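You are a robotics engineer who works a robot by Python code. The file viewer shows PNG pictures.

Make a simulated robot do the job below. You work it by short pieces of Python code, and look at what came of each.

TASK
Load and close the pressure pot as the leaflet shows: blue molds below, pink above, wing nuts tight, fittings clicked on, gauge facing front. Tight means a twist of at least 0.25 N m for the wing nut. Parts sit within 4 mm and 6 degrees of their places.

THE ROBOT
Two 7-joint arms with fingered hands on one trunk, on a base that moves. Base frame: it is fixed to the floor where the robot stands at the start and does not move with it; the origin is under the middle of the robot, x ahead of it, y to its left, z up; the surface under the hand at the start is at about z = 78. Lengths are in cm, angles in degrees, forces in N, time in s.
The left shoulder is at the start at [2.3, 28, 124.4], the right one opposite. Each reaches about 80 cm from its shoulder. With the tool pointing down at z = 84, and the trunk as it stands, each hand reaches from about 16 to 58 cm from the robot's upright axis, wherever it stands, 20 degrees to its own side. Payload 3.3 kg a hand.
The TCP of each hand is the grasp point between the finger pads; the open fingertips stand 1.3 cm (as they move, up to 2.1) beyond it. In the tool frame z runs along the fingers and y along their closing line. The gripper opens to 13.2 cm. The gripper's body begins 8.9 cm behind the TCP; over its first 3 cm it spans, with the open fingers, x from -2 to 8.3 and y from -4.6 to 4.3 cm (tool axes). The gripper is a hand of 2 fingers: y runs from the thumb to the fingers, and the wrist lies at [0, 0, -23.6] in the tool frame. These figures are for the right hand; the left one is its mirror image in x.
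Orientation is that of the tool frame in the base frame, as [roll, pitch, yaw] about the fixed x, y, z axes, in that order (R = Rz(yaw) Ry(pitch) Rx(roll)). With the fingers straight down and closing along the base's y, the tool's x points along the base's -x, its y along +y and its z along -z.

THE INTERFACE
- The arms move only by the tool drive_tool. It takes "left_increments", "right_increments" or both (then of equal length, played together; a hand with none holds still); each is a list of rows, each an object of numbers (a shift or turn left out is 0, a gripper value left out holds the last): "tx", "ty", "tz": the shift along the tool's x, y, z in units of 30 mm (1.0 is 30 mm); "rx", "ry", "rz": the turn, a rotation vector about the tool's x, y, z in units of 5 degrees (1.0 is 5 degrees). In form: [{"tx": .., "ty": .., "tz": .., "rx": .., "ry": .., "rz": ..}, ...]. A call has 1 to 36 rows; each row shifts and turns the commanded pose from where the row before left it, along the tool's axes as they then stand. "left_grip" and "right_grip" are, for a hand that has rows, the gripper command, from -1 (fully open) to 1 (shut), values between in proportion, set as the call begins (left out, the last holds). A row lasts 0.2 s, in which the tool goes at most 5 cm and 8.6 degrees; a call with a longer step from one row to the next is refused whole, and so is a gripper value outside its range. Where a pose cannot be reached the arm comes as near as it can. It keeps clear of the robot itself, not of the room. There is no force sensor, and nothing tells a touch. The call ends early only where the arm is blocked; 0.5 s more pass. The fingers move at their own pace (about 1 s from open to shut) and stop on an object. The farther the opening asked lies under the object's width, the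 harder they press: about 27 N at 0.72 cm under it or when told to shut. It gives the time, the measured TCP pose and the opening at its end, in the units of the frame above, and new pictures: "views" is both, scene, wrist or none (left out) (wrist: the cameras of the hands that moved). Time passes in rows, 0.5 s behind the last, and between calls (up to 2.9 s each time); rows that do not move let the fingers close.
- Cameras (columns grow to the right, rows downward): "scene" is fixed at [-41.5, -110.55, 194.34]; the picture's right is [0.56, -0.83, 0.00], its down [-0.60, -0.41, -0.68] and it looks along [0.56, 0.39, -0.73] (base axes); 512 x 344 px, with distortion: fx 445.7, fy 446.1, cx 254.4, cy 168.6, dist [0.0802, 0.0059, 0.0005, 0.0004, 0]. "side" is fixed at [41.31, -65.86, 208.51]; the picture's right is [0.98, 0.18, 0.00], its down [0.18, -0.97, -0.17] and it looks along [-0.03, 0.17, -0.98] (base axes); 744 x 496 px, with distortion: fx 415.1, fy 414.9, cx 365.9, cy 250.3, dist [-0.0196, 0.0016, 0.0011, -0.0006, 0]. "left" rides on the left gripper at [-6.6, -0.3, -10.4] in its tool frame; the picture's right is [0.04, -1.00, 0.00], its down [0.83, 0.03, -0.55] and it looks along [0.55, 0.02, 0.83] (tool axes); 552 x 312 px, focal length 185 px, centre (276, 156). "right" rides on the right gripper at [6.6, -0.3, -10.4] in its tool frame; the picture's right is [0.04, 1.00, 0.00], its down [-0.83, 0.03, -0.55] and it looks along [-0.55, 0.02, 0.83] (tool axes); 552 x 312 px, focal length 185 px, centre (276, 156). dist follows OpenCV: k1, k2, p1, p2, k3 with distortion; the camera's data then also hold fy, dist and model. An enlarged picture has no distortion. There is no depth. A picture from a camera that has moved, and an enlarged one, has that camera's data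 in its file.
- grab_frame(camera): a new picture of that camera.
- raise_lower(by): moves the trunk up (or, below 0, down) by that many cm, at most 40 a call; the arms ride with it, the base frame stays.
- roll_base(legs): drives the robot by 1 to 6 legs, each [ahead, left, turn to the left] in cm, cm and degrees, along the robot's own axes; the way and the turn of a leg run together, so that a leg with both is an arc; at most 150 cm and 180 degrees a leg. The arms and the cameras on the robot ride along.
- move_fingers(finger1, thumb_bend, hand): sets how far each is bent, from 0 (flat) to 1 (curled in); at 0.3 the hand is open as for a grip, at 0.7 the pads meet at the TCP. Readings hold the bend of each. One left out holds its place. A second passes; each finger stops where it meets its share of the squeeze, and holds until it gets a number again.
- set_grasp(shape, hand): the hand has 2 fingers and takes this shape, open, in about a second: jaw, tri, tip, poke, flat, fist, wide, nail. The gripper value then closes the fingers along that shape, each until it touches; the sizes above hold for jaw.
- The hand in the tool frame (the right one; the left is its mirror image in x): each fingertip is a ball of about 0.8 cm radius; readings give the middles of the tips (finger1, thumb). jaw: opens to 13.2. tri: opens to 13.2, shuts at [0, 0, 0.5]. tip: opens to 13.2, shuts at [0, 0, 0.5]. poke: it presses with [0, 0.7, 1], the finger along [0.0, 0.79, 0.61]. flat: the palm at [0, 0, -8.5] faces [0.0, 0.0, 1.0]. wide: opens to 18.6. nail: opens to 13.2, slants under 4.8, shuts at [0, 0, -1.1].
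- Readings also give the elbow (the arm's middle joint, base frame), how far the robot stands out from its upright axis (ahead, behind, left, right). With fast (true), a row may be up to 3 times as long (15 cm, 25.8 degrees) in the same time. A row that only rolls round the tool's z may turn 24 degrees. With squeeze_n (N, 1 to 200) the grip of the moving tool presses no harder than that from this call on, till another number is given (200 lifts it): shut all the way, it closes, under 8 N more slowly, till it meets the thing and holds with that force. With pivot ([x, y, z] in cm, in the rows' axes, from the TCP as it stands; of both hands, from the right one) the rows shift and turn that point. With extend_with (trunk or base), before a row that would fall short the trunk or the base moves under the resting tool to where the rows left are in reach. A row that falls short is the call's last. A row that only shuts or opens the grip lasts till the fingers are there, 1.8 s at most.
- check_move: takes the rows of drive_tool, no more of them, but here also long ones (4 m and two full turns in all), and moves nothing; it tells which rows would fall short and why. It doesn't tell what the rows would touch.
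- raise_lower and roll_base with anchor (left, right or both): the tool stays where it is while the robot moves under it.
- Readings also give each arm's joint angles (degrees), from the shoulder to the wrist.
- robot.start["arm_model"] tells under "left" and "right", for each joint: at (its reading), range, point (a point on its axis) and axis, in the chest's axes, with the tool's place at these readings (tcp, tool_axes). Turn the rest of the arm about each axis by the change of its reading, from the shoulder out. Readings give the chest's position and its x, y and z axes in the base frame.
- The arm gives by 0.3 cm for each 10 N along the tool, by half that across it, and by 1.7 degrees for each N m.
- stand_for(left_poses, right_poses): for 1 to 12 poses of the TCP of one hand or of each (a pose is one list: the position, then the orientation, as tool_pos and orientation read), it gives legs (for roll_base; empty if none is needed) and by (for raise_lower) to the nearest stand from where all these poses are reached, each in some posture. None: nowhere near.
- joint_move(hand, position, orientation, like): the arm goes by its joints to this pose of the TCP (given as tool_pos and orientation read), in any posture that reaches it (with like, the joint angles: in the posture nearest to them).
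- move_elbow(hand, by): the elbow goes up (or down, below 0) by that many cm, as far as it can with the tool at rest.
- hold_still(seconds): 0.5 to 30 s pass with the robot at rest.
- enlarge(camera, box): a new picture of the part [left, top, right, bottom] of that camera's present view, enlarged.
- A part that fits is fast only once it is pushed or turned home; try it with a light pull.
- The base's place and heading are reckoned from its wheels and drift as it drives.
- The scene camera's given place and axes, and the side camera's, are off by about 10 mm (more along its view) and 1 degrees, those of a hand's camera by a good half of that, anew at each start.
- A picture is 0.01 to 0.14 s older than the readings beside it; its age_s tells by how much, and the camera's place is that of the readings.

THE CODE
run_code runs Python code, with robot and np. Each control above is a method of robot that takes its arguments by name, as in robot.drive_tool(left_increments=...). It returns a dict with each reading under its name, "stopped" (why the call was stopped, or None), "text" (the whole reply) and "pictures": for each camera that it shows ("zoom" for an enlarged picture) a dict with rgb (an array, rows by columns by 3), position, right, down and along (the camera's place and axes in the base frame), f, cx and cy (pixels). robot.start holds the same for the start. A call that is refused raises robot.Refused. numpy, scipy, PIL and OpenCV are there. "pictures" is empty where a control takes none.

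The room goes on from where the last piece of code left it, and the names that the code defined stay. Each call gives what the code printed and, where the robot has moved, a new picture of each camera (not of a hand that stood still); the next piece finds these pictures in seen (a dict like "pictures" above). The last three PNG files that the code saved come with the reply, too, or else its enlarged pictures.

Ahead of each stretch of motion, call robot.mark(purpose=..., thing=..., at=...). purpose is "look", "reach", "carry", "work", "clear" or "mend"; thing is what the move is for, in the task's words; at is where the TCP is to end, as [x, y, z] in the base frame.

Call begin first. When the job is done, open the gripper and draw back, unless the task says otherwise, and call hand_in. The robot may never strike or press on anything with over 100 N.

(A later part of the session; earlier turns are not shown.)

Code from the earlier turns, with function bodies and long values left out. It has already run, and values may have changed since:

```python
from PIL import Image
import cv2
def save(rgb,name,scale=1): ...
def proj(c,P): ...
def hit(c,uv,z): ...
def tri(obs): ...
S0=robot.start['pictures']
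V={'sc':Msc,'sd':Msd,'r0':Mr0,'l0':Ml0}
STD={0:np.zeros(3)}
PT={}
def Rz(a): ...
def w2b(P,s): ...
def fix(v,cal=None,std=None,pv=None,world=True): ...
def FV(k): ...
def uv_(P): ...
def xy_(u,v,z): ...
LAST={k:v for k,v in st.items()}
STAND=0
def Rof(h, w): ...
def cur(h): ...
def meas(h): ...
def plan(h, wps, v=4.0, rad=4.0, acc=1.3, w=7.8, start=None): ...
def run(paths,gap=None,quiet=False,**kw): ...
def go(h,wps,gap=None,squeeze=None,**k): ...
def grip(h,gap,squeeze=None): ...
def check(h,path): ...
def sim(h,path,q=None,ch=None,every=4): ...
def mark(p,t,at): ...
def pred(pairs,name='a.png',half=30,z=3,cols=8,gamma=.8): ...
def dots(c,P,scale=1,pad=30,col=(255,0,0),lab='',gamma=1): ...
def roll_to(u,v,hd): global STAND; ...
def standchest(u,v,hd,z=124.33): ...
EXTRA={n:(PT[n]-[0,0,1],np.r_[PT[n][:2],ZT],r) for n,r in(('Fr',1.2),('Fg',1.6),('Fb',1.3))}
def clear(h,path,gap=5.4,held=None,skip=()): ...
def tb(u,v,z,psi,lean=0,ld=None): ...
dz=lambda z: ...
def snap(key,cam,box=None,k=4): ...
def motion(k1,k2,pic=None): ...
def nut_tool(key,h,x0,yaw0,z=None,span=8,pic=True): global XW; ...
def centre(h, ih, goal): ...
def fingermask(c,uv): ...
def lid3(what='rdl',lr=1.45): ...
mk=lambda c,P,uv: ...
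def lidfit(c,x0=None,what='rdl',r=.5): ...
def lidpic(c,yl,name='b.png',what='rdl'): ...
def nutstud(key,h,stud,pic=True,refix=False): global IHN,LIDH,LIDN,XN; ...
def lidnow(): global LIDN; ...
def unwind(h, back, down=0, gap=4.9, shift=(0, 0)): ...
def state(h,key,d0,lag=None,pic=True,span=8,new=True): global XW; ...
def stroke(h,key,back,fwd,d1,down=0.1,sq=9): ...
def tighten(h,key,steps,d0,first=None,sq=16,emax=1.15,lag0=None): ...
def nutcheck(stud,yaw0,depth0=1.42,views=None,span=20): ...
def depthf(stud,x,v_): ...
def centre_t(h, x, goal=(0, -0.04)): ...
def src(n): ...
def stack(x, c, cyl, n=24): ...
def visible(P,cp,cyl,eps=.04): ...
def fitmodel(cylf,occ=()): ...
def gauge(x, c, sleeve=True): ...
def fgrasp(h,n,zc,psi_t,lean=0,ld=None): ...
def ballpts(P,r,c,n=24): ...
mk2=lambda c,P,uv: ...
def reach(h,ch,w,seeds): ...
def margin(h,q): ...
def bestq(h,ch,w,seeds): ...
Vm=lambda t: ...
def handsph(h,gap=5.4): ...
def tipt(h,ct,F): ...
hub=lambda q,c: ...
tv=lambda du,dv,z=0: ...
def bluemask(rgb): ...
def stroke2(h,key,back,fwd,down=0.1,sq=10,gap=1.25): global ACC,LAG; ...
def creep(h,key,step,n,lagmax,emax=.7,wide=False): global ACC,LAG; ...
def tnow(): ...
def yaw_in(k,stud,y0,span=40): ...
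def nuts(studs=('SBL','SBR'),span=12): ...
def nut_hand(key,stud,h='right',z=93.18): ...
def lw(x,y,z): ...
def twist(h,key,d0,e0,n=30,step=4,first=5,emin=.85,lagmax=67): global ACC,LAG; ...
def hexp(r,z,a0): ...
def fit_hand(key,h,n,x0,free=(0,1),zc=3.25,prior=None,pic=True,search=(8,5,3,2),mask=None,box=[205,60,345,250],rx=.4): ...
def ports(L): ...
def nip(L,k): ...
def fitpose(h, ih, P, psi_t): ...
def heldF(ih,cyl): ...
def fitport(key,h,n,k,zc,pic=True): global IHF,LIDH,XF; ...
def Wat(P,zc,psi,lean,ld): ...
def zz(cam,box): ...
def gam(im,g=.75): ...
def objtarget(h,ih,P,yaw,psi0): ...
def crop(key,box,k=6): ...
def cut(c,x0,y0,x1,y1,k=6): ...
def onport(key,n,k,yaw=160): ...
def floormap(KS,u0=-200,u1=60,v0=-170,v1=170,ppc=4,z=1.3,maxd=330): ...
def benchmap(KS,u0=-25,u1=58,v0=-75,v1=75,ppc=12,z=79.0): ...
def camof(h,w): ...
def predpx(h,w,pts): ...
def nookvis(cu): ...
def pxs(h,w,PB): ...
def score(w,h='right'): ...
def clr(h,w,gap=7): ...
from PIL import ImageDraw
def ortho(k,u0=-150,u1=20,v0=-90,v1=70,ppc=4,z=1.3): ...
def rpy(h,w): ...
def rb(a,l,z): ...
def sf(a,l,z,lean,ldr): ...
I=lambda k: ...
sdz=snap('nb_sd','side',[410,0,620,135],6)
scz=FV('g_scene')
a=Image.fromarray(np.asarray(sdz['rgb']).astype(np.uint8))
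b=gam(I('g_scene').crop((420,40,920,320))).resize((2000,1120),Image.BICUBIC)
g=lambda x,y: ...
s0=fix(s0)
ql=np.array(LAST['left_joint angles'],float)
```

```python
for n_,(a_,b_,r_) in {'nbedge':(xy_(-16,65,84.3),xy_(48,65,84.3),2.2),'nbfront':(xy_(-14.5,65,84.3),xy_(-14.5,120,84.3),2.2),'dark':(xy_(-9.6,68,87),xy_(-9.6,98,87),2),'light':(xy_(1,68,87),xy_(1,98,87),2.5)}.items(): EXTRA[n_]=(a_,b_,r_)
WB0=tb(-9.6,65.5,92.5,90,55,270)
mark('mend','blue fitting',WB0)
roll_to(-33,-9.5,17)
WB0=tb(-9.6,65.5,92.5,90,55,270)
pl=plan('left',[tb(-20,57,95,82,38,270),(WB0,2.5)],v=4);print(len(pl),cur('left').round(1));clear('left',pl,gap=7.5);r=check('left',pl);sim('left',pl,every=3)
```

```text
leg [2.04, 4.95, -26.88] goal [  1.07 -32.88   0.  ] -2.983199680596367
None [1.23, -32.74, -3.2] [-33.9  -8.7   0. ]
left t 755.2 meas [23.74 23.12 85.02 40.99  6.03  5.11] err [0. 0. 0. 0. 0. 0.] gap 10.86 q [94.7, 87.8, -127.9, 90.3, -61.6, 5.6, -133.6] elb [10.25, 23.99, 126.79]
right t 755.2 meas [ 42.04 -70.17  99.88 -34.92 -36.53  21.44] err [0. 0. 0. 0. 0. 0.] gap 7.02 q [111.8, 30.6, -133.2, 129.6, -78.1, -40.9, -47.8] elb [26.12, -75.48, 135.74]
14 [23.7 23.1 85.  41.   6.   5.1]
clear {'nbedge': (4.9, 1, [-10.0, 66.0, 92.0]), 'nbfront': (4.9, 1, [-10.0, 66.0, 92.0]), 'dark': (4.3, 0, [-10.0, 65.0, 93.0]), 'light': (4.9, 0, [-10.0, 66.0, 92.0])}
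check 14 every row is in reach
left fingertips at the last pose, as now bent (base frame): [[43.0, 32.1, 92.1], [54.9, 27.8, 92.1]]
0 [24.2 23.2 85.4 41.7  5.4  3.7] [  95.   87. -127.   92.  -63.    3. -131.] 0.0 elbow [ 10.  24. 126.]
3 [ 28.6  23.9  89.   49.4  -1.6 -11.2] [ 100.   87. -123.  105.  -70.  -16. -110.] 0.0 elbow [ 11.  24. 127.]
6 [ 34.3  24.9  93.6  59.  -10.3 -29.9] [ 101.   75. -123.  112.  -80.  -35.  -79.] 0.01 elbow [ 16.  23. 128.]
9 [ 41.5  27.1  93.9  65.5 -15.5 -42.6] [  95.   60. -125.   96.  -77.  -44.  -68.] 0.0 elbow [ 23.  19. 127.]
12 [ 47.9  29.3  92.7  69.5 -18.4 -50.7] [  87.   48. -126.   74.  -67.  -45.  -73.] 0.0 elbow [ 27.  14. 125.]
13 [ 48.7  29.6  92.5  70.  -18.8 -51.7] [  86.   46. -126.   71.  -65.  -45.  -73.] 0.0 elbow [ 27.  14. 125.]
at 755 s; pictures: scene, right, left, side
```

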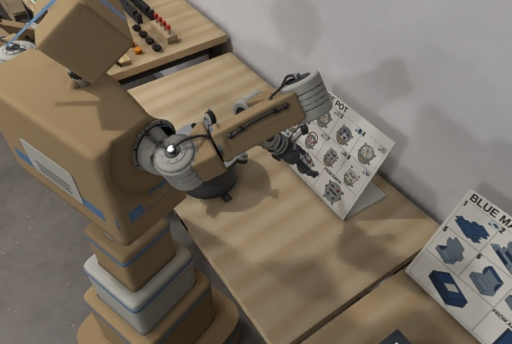

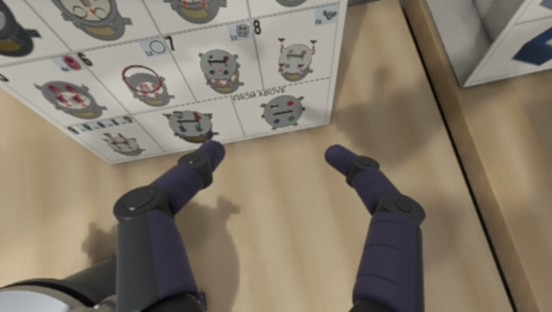

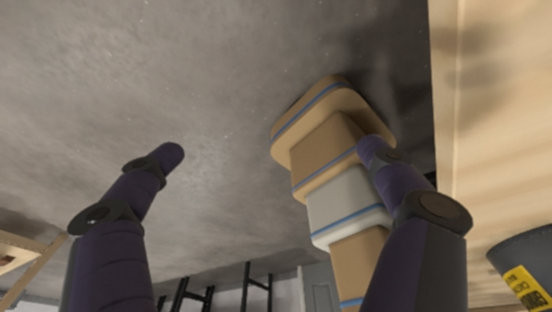

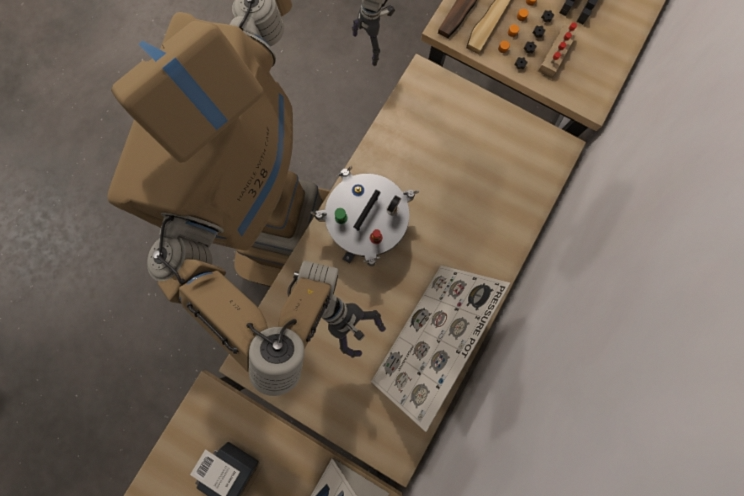

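```python
mark('mend','board to rake out the blue fitting',WB0)
run({'left':pl},{'left':7.5},squeeze_n=6)
c=snap('bd1','left',None,3.5);snap('bd1r','right',None,4)
im=dots(c,np.array([xy_(-11.6,67.2,88.4),xy_(-7.7,67.2,88.4),xy_(3.5,67.2,88.3),xy_(-.6,67.2,88.3),xy_(-16.3,64.3,86.3)]),1900,pad=2000,gamma=.8);im.save('b.png')
pred([('bd1r',['cBL','cBR'])])
```

```text
left t 758.4 meas [ 48.76  29.57  92.42  70.2  -18.79 -51.8 ] err [ 0.07 -0.04 -0.08  0.18  0.02 -0.11] gap 7.62 q [84.3, 48.9, -121.5, 72.2, -66.0, -47.7, -75.2] elb [26.84, 14.32, 124.33]
at 758 s; pictures: scene, left, side, b.png, a.png
```

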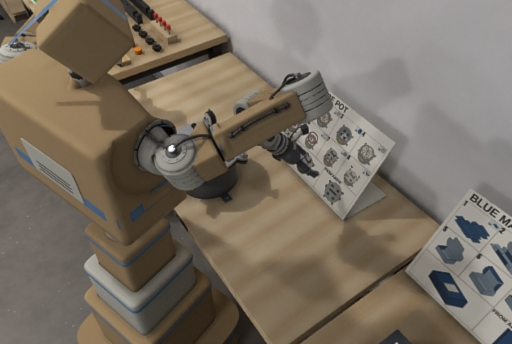

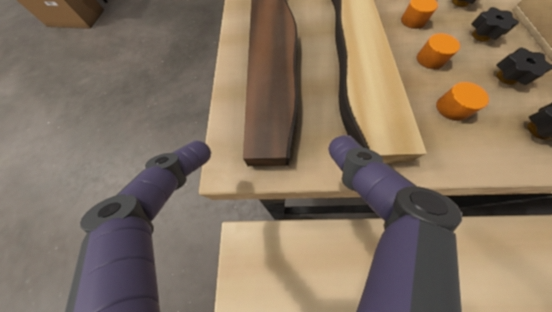

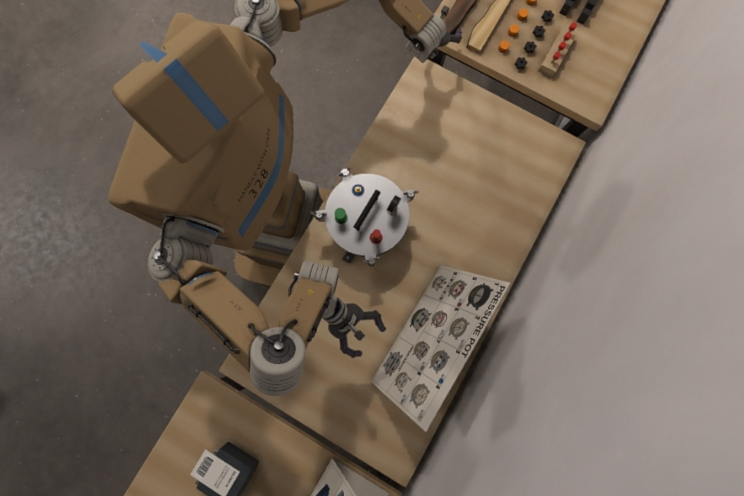

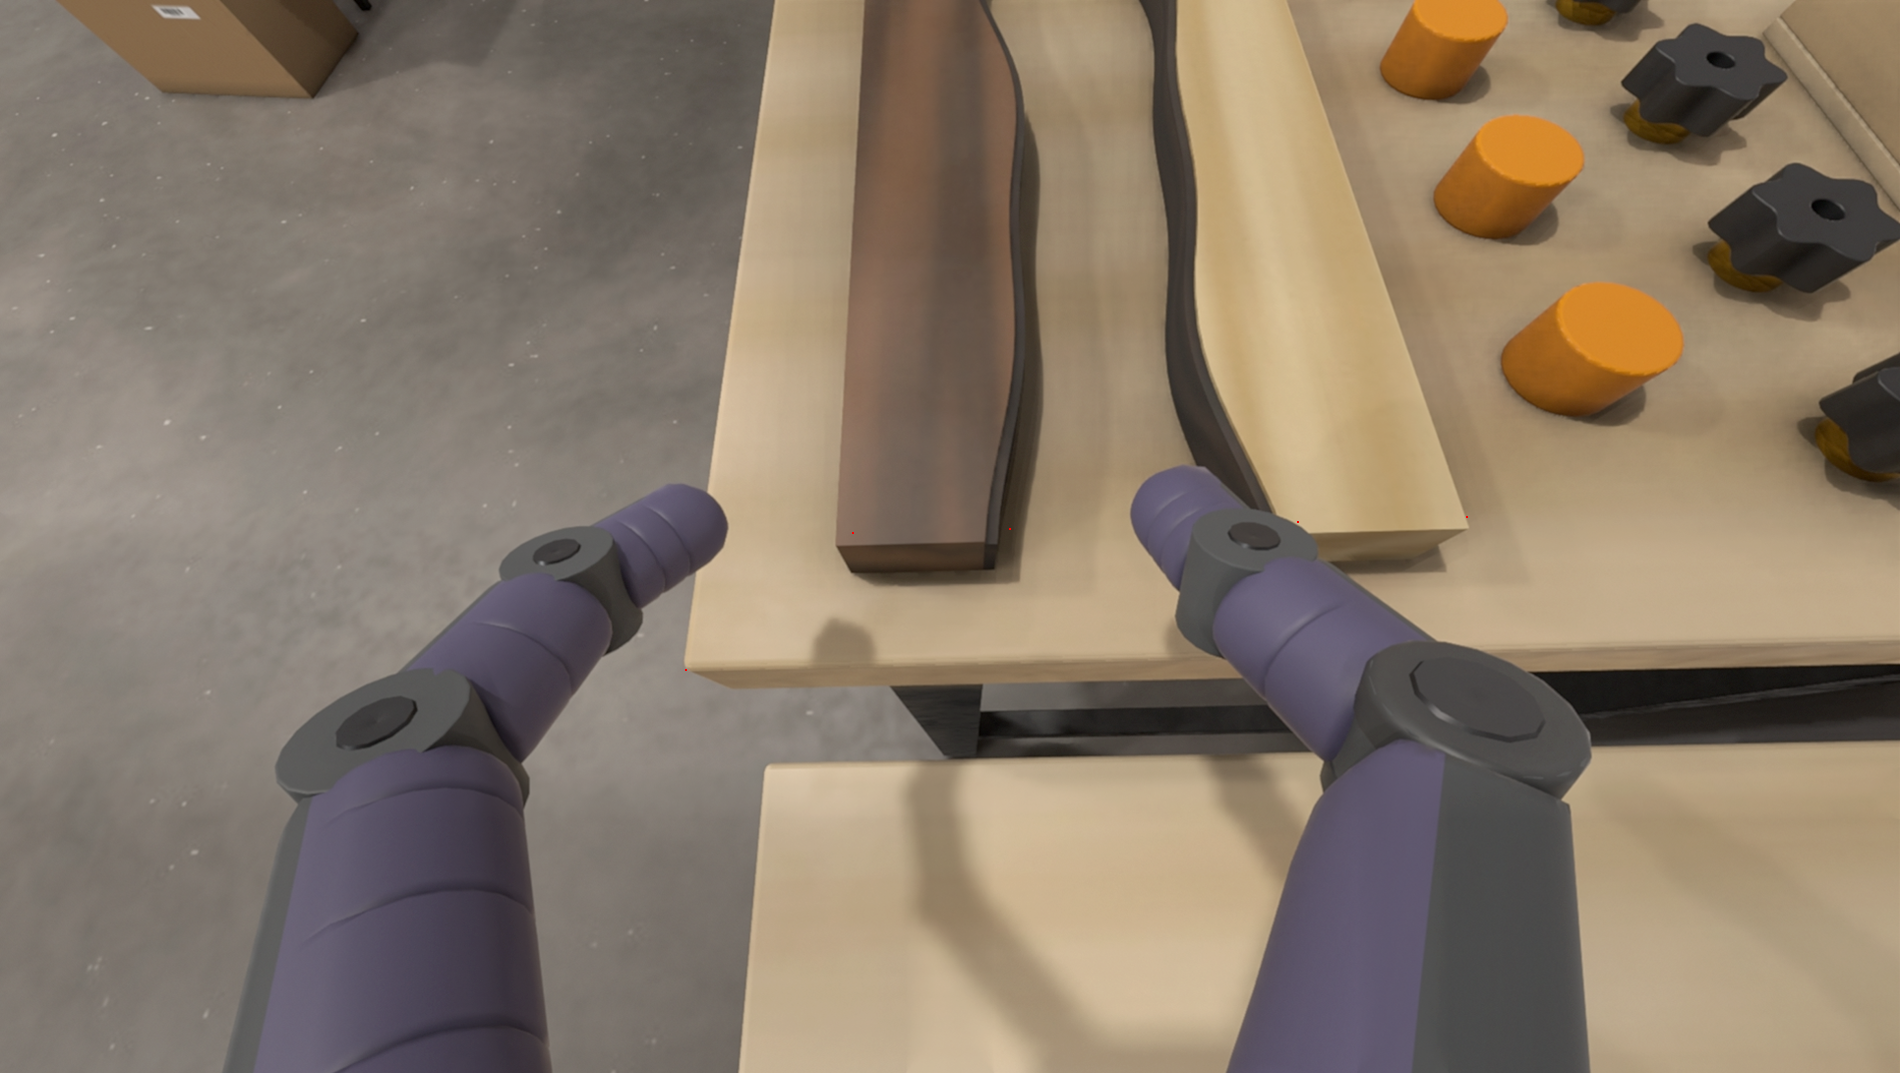

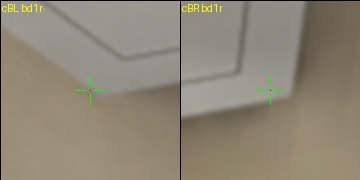

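```python
WB1=tb(-9.8,69.3,88.1,90,55,270)
mark('mend','board to rake out the blue fitting',WB1)
go('left',[((cur('left')+WB1)/2,1.2),(WB1,.6)],gap=6.5,squeeze=8)
e=meas('left')-cur('left')
if np.abs(e[:3]).max()<.35:
    grip('left',3.3,squeeze=8)
c=snap('bd2','left',None,3);save(np.asarray(gam(Image.fromarray(np.asarray(c['rgb']).astype(np.uint8)))),'a.png')
```

```text
left t 760.5 meas [ 49.86  33.05  87.96  70.1  -18.89 -51.76] err [ 0.06 -0.2  -0.14  0.08 -0.07 -0.08] gap 6.46 q [76.8, 45.3, -125.3, 56.0, -49.0, -40.4, -86.0] elb [26.95, 12.98, 121.35]
left t 761.5 meas [ 49.87  33.05  87.96  70.14 -18.9  -51.76] err [ 0.07 -0.2  -0.14  0.13 -0.09 -0.07] gap 4.11 q [76.8, 45.4, -125.3, 56.1, -48.9, -40.5, -86.0] elb [26.84, 12.55, 121.14]
 tips [[-0.03, 2.78, 0.51], [0.04, -2.89, 0.44]] bend [0.58, 0.57]
at 762 s; pictures: scene, left, side, a.png
```

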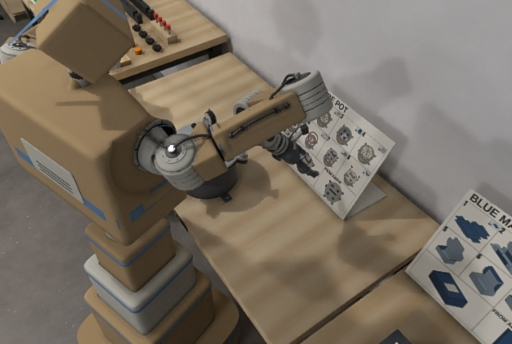

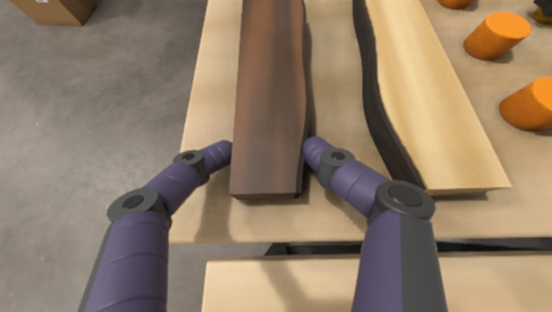

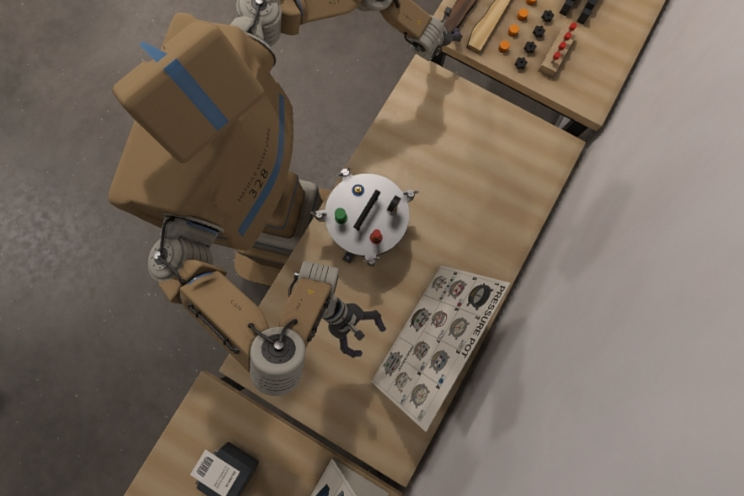

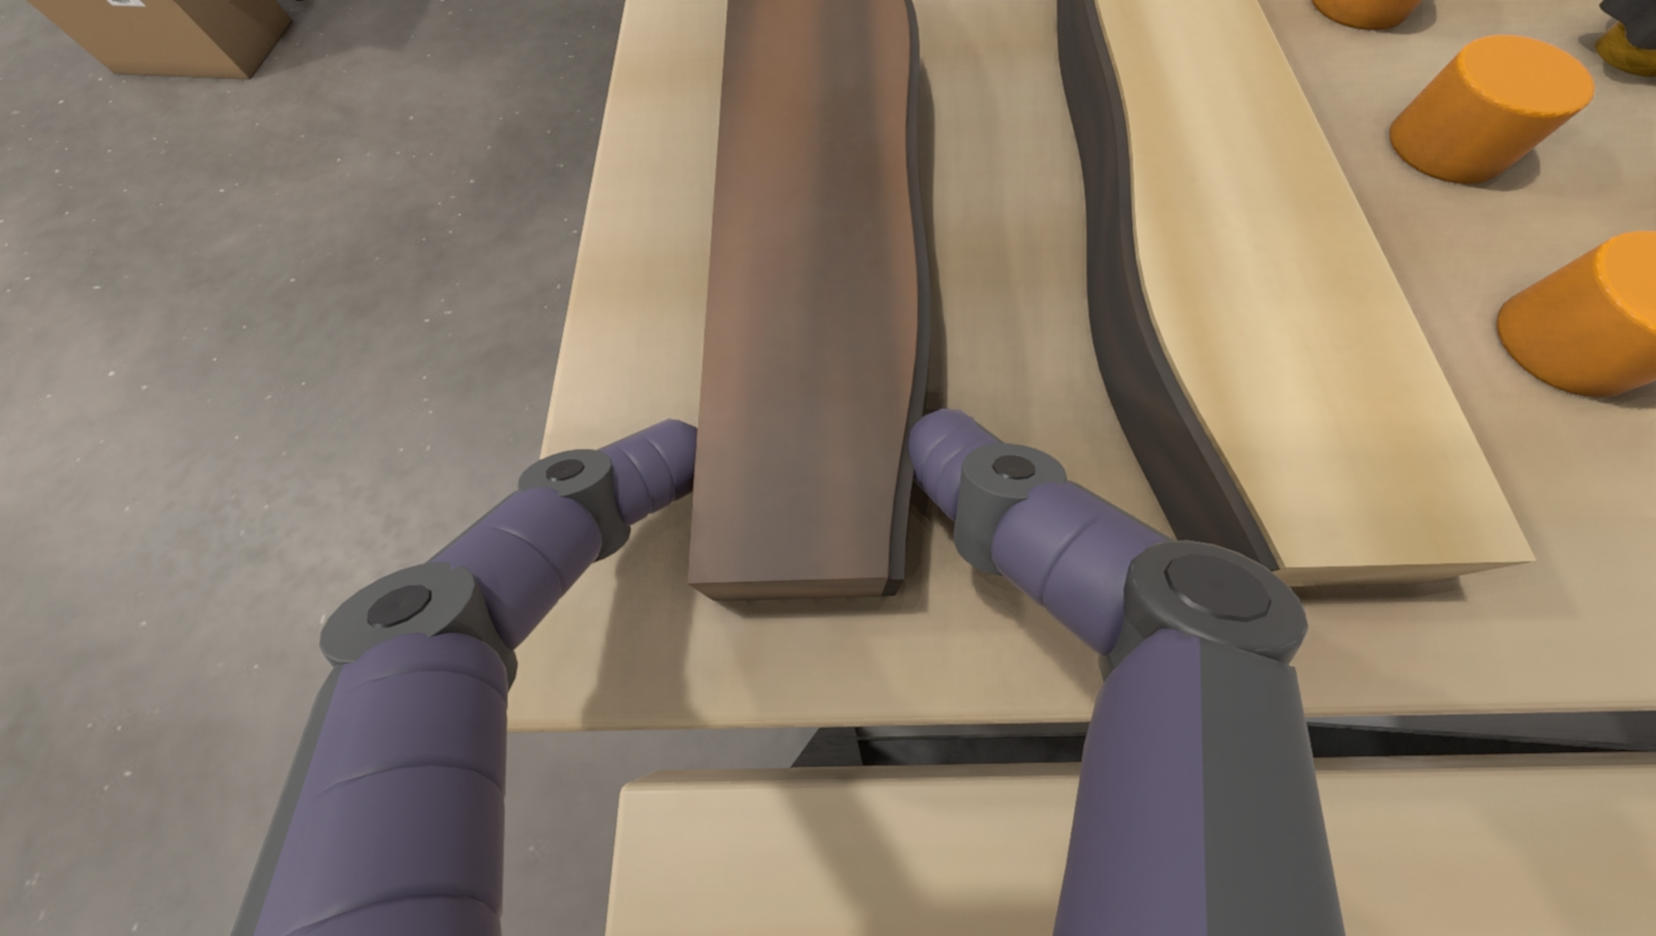

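```python
w=cur('left')+dz(.6)
mark('mend','board to rake out the blue fitting',w)
go('left',[(w,.25)],squeeze=8)
c=snap('bd3','left',None,3)
ga,gb=[cv2.cvtColor(np.asarray(V[k]['rgb']).astype(np.uint8),cv2.COLOR_RGB2GRAY) for k in('bd2','bd3')]
save(np.dstack([ga,gb,gb]),'a.png');print(LAST['left_fingertips'])
```

```text
left t 762.4 meas [ 49.91  33.21  88.5   70.14 -18.9  -51.76] err [ 0.11 -0.04 -0.2   0.13 -0.09 -0.07] gap 4.06 q [77.8, 46.1, -125.3, 57.3, -49.6, -40.8, -86.1] elb [26.93, 13.49, 121.91]
[[-0.03, 2.78, 0.51], [-0.01, -2.86, 0.36]]
at 762 s; pictures: scene, left, side, a.png
```

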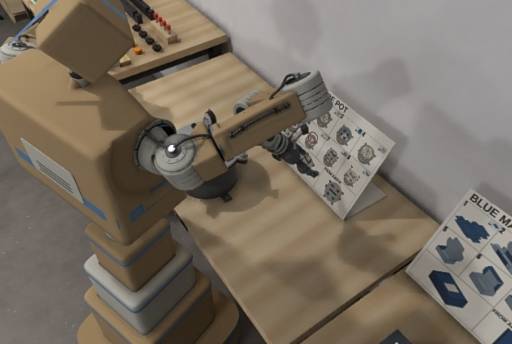

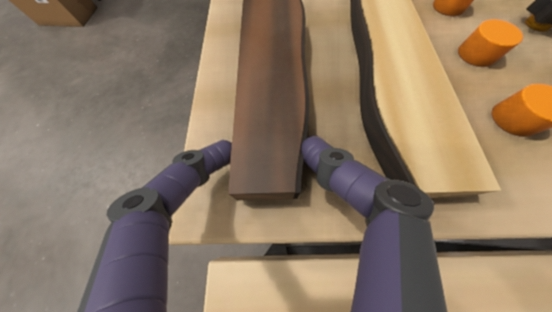

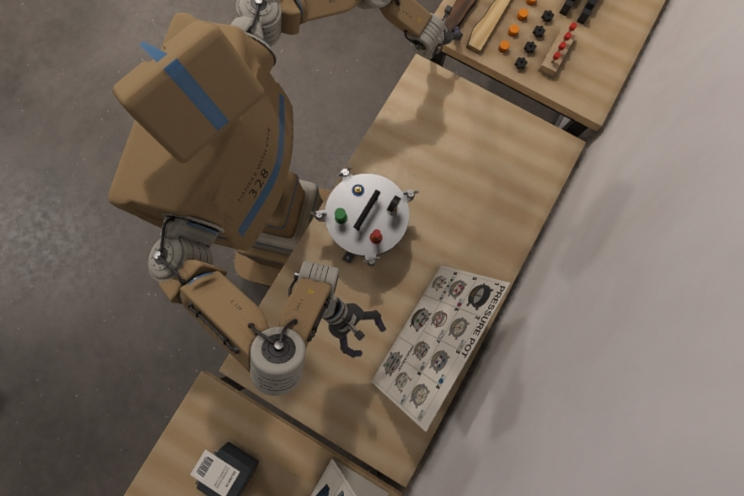

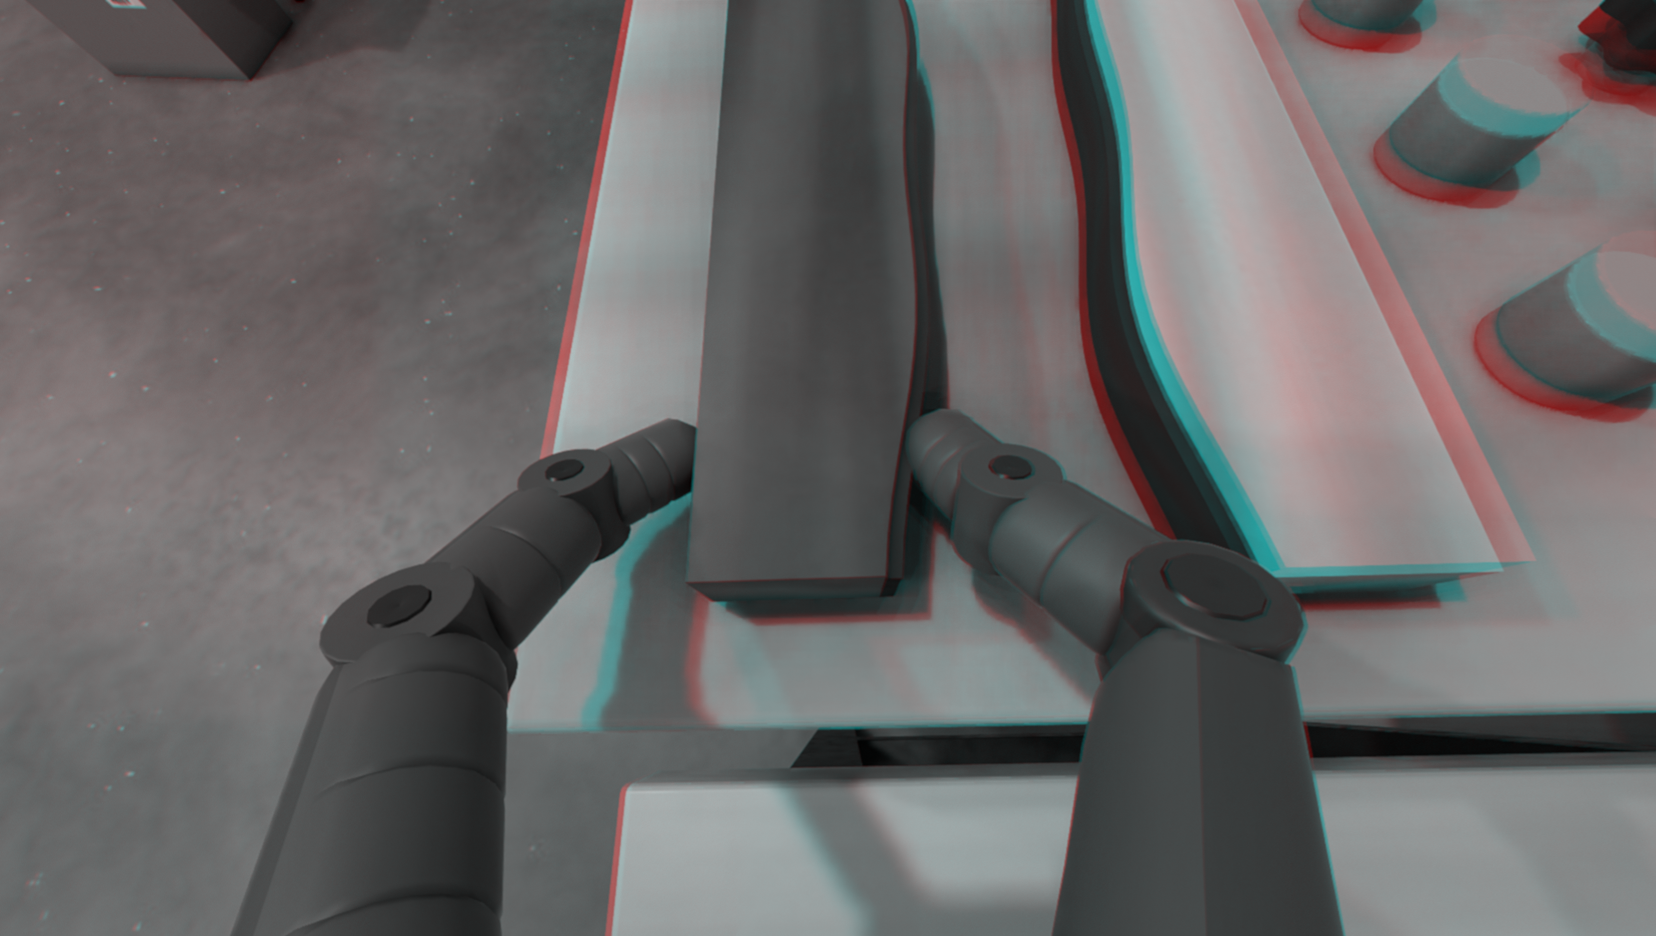

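```python
c=FV('bd1');k=c['rgb'].shape[1]/1900
BD0={n:uv_(hit(c,np.array(p)*k,z)).round(2) for n,p,z in [('nearL',(836,545),88.3),('nearR',(997,541),88.3),('farL',(864,2),88.3),('botL',(851,571),86.3),('benchC',(686,668),86.3),('lightR',(1468,527),88.3),('mybench',(766,767),78.08)]};print(BD0)
sdz=FV('nb_sd')
for nm,a_,b_ in [('dark top L',(179,185),(836,545)),('dark bot L',(172,215),(851,571)),('dark bot R',(234,247),(995,568)),('bench',(78,216),(686,668)),('light top R',(429,317),(1468,527))]:
    p,e=tri([(sdz,a_),(c,np.array(b_)*k)]);print(nm,uv_(p).round(2),e)
im=Image.fromarray(np.asarray(S0['scene']['rgb']).astype(np.uint8)).crop((40,10,130,90)).resize((1080,960),Image.BICUBIC);D=ImageDraw.Draw(im)
for v_ in (70,80,90,95,100,105):
    for u_ in(-11.9,-6.5):
        x,y=(proj(s0,xy_(u_,v_,88.3))+.5-[40,10])*12;D.ellipse([x-2,y-2,x+2,y+2],fill=(255,0,0));D.text((x+4,y),str(v_),fill=(255,255,0))
im.save('a.png')
for lean in (55,65,75):
    pl=plan('left',[tb(-9.8,56.8,88.5,90,lean,270)],v=2);print(lean);check('left',pl);print(sim('left',pl,every=0).round(0))
```

```text
{'nearL': array([-12.04,  66.94,  88.3 ]), 'nearR': array([-8.03, 66.92, 88.3 ]), 'farL': array([-12.05,  88.92,  88.3 ]), 'botL': array([-12.01,  66.93,  86.3 ]), 'benchC': array([-16.29,  64.35,  86.3 ]), 'lightR': array([ 3.44, 66.94, 88.3 ]), 'mybench': array([-16.45,  62.17,  78.08])}
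dark top L [-11.71  66.48  89.45] [0.07 0.07]
dark bot L [-11.82  66.79  86.71] [0.11 0.11]
dark bot R [-7.95 66.89 86.47] [0.09 0.09]
bench [-16.21  64.31  86.48] [0. 0.]
light top R [ 3.51 67.02 88.28] [0.08 0.08]
55
check 8 every row is in reach
left fingertips at the last pose, as now bent (base frame): [[43.1, 22.8, 88.1], [48.3, 20.8, 88.1]]
[  74.   39. -114.   76.  -84.  -53.  -52.]
65
check 8 every row is in reach
left fingertips at the last pose, as now bent (base frame): [[43.1, 22.9, 88.1], [48.3, 20.9, 88.2]]
[  76.   24. -139.   69.  -84.  -44.  -34.]
75
check 8 every row is in reach
left fingertips at the last pose, as now bent (base frame): [[43.1, 22.9, 88.2], [48.4, 20.9, 88.3]]
[ 48.  33. -76.  57. -84. -98. -67.]
at 762 s; pictures: scene, side, a.png
```

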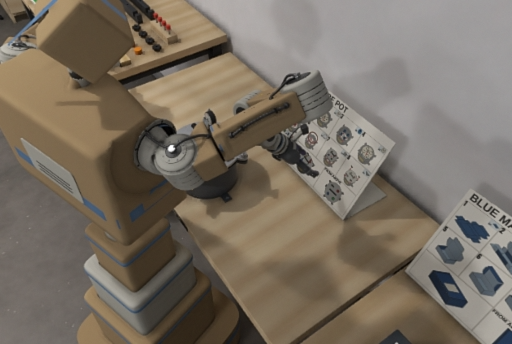

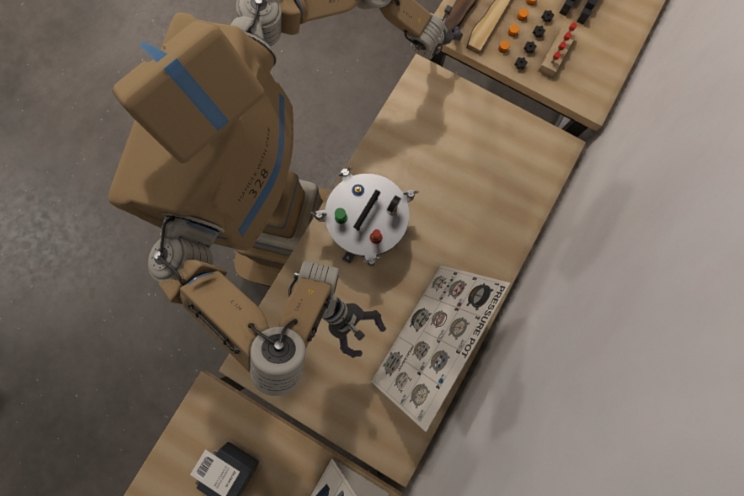

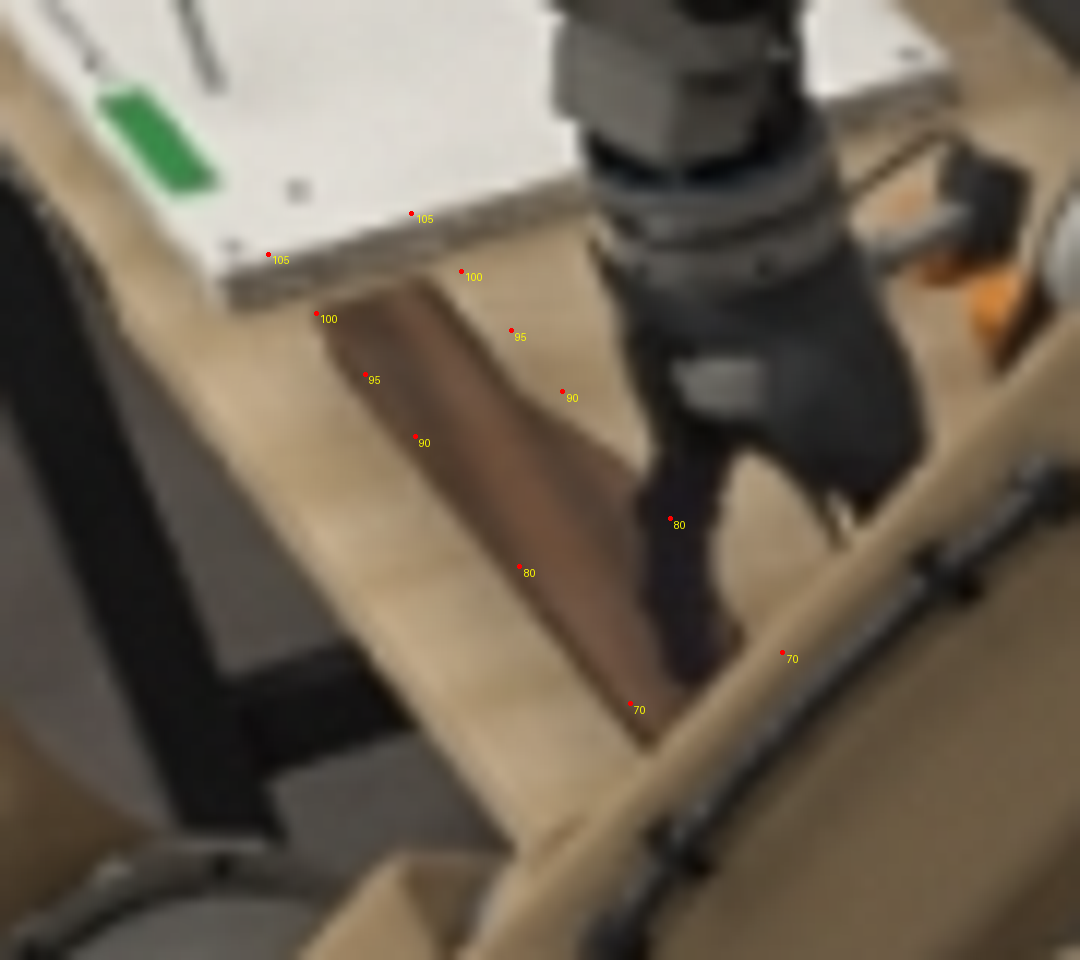

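```python
ql=np.array(LAST['left_joint angles'],float)
def chs_(u,v,hd,z):
    c=standchest(u,v,hd,z);return (w2b(c[0],STAND),Rz(-STD[STAND][2])@c[1])
for (u,v,hd,z) in [(-33,-9.5,17,128.3),(-33,-9.5,17,120),(-33,-9.5,17,114),(-33,-15,17,120),(-33,-15,17,114),(-33,-20,17,114),(-36,-12,35,120),(-36,-12,35,114)]:
    o=[]
    for w in (tb(-10,57,88.3,90,55,270),tb(-10,51.5,88,180,88,270),tb(-10,61.5,87.3,180,90,270),tb(-10,61.5,93,180,90,270)):
        q=bestq('left',chs_(u,v,hd,z),w,[ql,ql+[0,0,0,0,0,0,90]]);o.append(None if q is None else (q.round(0).astype(int).tolist(),round(margin('left',q))))
    print((u,v,hd,z),o)
```

```text
(-33, -9.5, 17, 128.3) [([75, 39, -117, 75, -81, -52, -53], 3), ([45, 32, -100, 66, -9, -112, -30], 3), ([49, 23, -109, 31, -42, -84, 3], 29), ([52, 39, -94, 59, -49, -101, -2], 14)]
(-33, -9.5, 17, 120) [([100, 35, -142, 94, -84, -36, -37], 0), None, ([54, 46, -94, 73, -33, -106, -18], 9), ([57, 55, -91, 88, -27, -111, -31], 4)]
(-33, -9.5, 17, 114) [None, None, ([56, 55, -87, 89, -31, -112, -29], 3), ([63, 62, -89, 100, -21, -114, -43], 1)]
(-33, -15, 17, 120) [([91, 49, -120, 83, -82, -49, -63], 2), ([51, 48, -90, 84, -24, -114, -29], 1), ([62, 39, -107, 52, -58, -88, 10], 26), ([64, 55, -98, 77, -33, -99, -23], 16)]
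(-33, -15, 17, 114) [([110, 47, -137, 92, -84, -38, -56], 0), None, ([64, 56, -98, 79, -33, -100, -23], 15), ([65, 62, -86, 89, -39, -104, -29], 11)]
(-33, -20, 17, 114) [([99, 58, -114, 81, -79, -48, -81], 5), ([53, 56, -78, 90, -38, -111, -27], 4), ([74, 49, -114, 61, -52, -84, 1], 31), ([79, 56, -105, 72, -59, -89, -3], 25)]
(-36, -12, 35, 120) [([79, 16, -95, 44, -67, -57, -101], 17), ([64, 4, -104, 38, -48, -93, -12], 22), None, ([71, 14, -111, 38, -20, -82, -38], 33)]
(-36, -12, 35, 114) [([93, 14, -112, 52, -78, -41, -84], 6), ([67, 16, -90, 62, -46, -108, -25], 7), ([73, 10, -114, 34, -37, -79, -21], 32), ([81, 15, -109, 45, -55, -83, -11], 29)]
at 762 s; pictures: none, as the robot has not moved
```

```python
w1=tb(-9.8,58.5,88.6,90,55,270);w2=tb(-9.8,56.9,88.12,90,55,270)
pl=plan('left',[(w1,2),(w2,1)],v=2,acc=.8,rad=1);r=check('left',pl)
assert 'every row' in r['text']
mark('mend','board to rake out the blue fitting',w2)
run({'left':pl},squeeze_n=8)
c=snap('bd4','left',None,3);save(np.asarray(gam(Image.fromarray(np.asarray(c['rgb']).astype(np.uint8)))),'a.png')
```

```text
check 9 every row is in reach
left fingertips at the last pose, as now bent (base frame): [[43.1, 22.9, 87.7], [48.4, 20.9, 87.8]]
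left t 764.6 meas [ 45.6   21.56  88.11  70.04 -19.   -51.72] err [ 0.04 -0.03 -0.01  0.03 -0.18 -0.04] gap 4.05 q [73.7, 39.8, -114.4, 76.4, -82.9, -54.3, -52.2] elb [28.47, 10.36, 119.83]
at 765 s; pictures: scene, left, side, a.png
```

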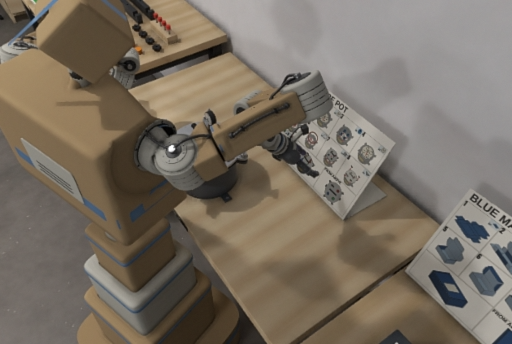

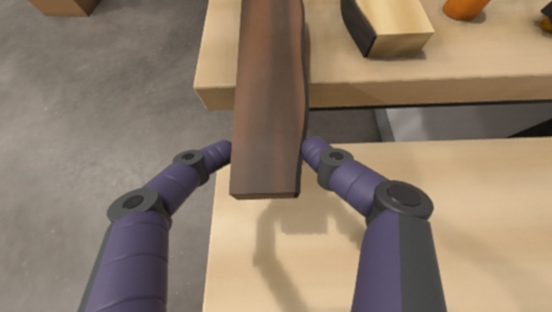

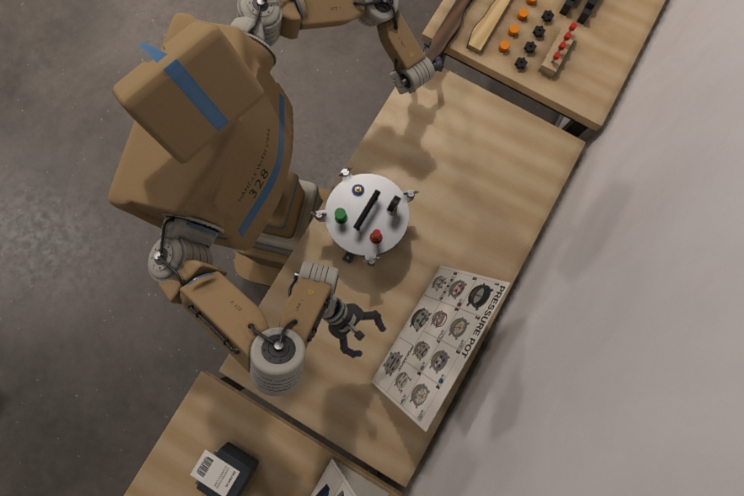

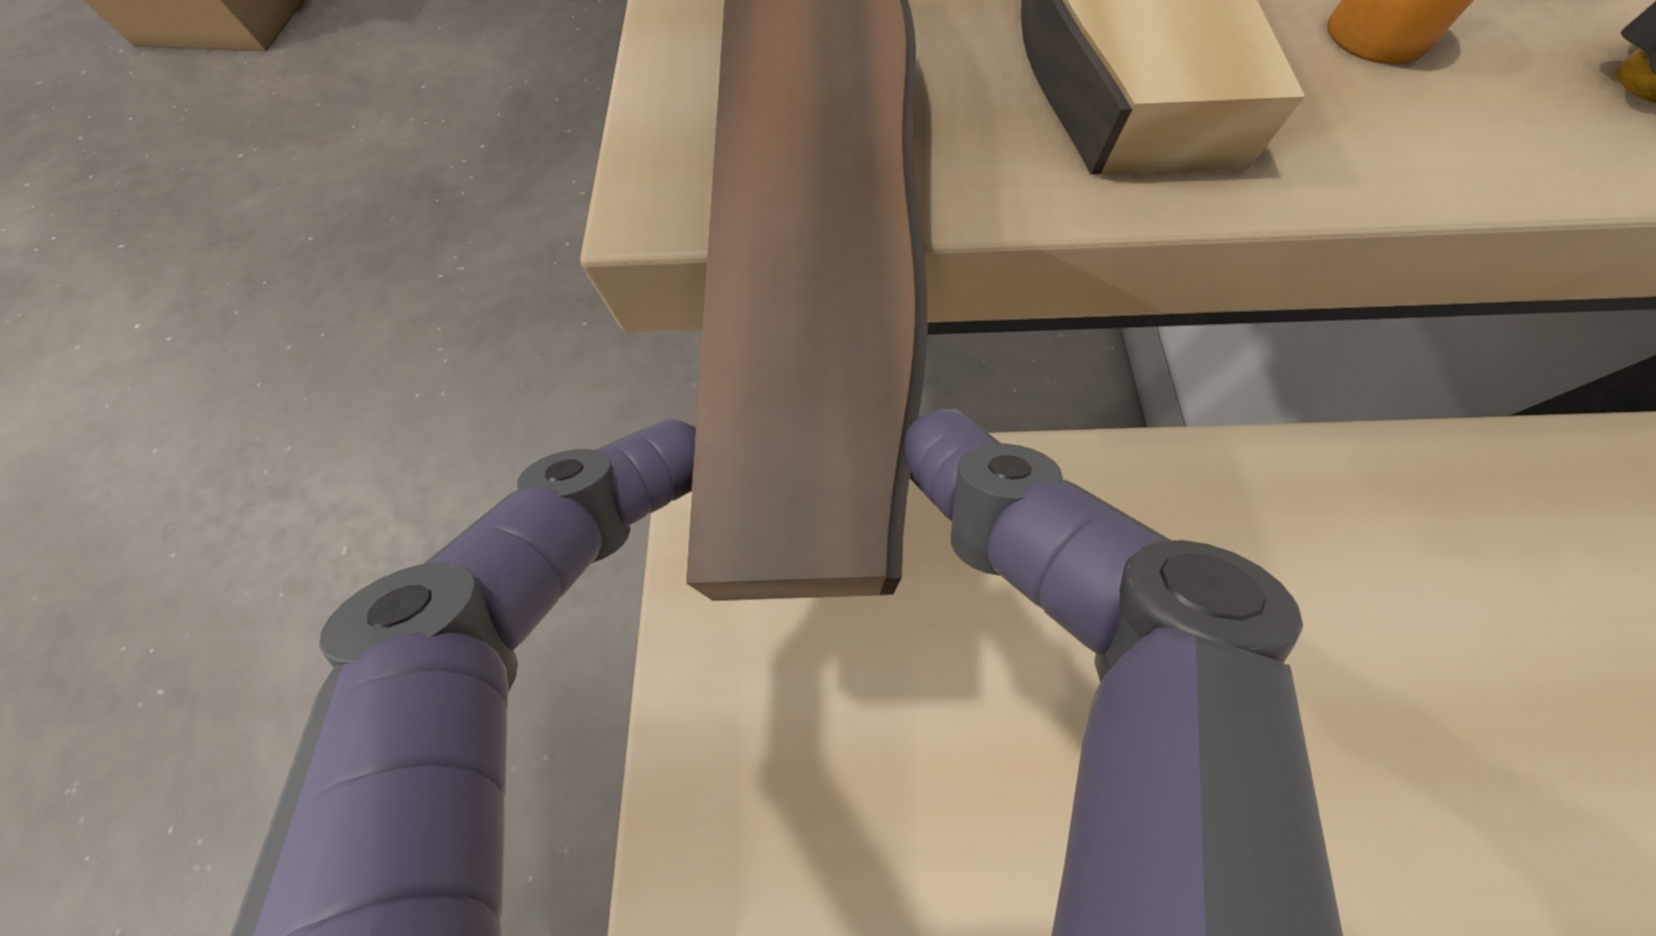

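```python
c=FV('bd4');k=c['rgb'].shape[1]/1656
for n,p,z in [('nearL',(687,582),88.3),('nearR',(901,578),88.3),('L2',(723,2),88.3),('R7',(926,290),88.3),('edge',(582,262),86.3)]: print(n,uv_(hit(c,np.array(p)*k,z)).round(2))
w1=tb(-9.9,57.3,87.6,125,76,270);w2=tb(-9.8,59,87.3,176,89,270);WG2=tb(-9.7,62.0,87.3,180,90,270)
pl=plan('left',[w1,w2,(WG2,1.2)],v=3,w=7);print(len(pl));r=check('left',pl);sim('left',pl,every=2)
```

```text
nearL [-12.02  54.51  88.3 ]
nearR [-8.01 54.47 88.3 ]
L2 [-12.22  72.24  88.3 ]
R7 [-6.97 61.06 88.3 ]
edge [-16.3   64.15  86.3 ]
17
check 17 every row is in reach
left fingertips at the last pose, as now bent (base frame): [[47.6, 26.8, 84.4], [47.6, 26.7, 90.0]]
0 [ 45.6  21.6  88.1  71.8 -19.2 -52.7] [  73.   38. -114.   74.  -83.  -55.  -51.] 0.0 elbow [ 29.  10. 120.]
2 [ 45.6  21.7  87.9  81.9 -21.3 -58.4] [  74.   30. -127.   69.  -84.  -51.  -31.] 0.02 elbow [ 30.   7. 119.]
4 [ 45.6  21.9  87.8  93.8 -23.7 -65.1] [  71.   21. -139.   61.  -84.  -46.  -10.] 0.0 elbow [ 31.   2. 117.]
6 [ 45.6  22.1  87.6 106.  -25.9 -71.1] [  66.   14. -146.   50.  -84.  -43.    4.] 0.0 elbow [ 30.  -1. 114.]
8 [ 45.8  22.4  87.5 119.2 -27.2 -74.8] [  61.   12. -145.   40.  -83.  -45.   14.] 0.0 elbow [ 29.  -2. 112.]
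10 [ 46.   22.8  87.4 132.5 -28.4 -78. ] [  56.   10. -143.   29.  -80.  -47.   22.] 0.01 elbow [ 28.  -3. 110.]
12 [ 46.1  23.3  87.4 145.9 -29.6 -81.2] [  50.    7. -141.   14.  -73.  -49.   25.] 0.01 elbow [ 26.  -4. 107.]
14 [ 46.6  24.4  87.3 157.2 -30.5 -83.9] [  46.    6. -131.    2.  -58.  -58.   18.] 0.01 elbow [ 24.  -5. 106.]
16 [ 47.4  26.4  87.3 160.  -30.8 -84.6] [  46.   10. -124.    4.  -48.  -62.   11.] 0.01 elbow [ 25.  -3. 106.]
at 765 s; pictures: scene, side
```

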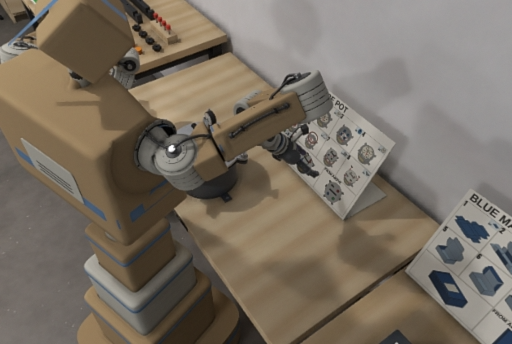

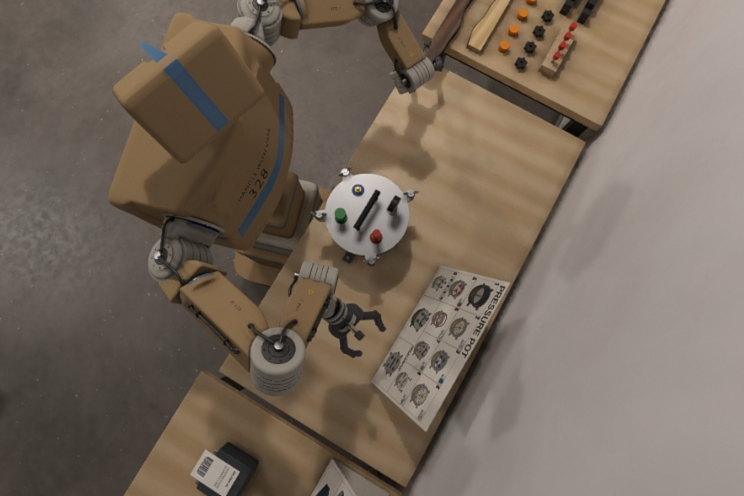

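```python
w1=tb(-9.9,57.3,87.6,122,74,269);w2=tb(-9.8,59,87.35,172,86,267);WG2=tb(-9.7,61.8,87.35,176,87,266)
pl=plan('left',[w1,w2,(WG2,1.2)],v=3,w=7);r=check('left',pl);print(sim('left',pl,every=0).round(0),Rof('left',WG2[3:]).round(3))
assert 'every row' in r['text']
mark('mend','board to rake out the blue fitting',WG2)
grip('left',7.0,squeeze=8)
run({'left':pl},squeeze_n=8)
c=snap('bd5','left',None,3);save(np.asarray(gam(Image.fromarray(np.asarray(c['rgb']).astype(np.uint8)))),'a.png')
```

```text
check 16 every row is in reach
left fingertips at the last pose, as now bent (base frame): [[47.5, 26.4, 84.4], [47.6, 26.6, 90.0]]
[  52.   13. -140.   23.  -67.  -55.   37.] [[ 0.914 -0.021  0.406]
 [-0.407 -0.048  0.912]
 [ 0.    -0.999 -0.052]]
left t 765.8 meas [ 45.62  21.54  88.15  70.14 -18.9  -51.76] err [ 0.06 -0.05  0.03  0.13 -0.09 -0.07] gap 7.03 q [73.7, 39.7, -114.3, 76.3, -83.0, -54.2, -52.3] elb [28.47, 10.36, 119.83]
 tips [[0.08, 4.27, 0.6], [-0.03, -4.25, 0.51]] bend [0.49, 0.49]
left t 769.5 meas [ 47.34  26.09  87.08 155.9  -35.5  -79.76] err [ 0.01 -0.07 -0.27 -0.11 -0.12 -0.28] gap 7.06 q [53.4, 21.7, -122.0, 33.1, -61.9, -73.6, 26.6] elb [26.77, 2.46, 109.75]
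at 769 s; pictures: scene, left, side, a.png
```

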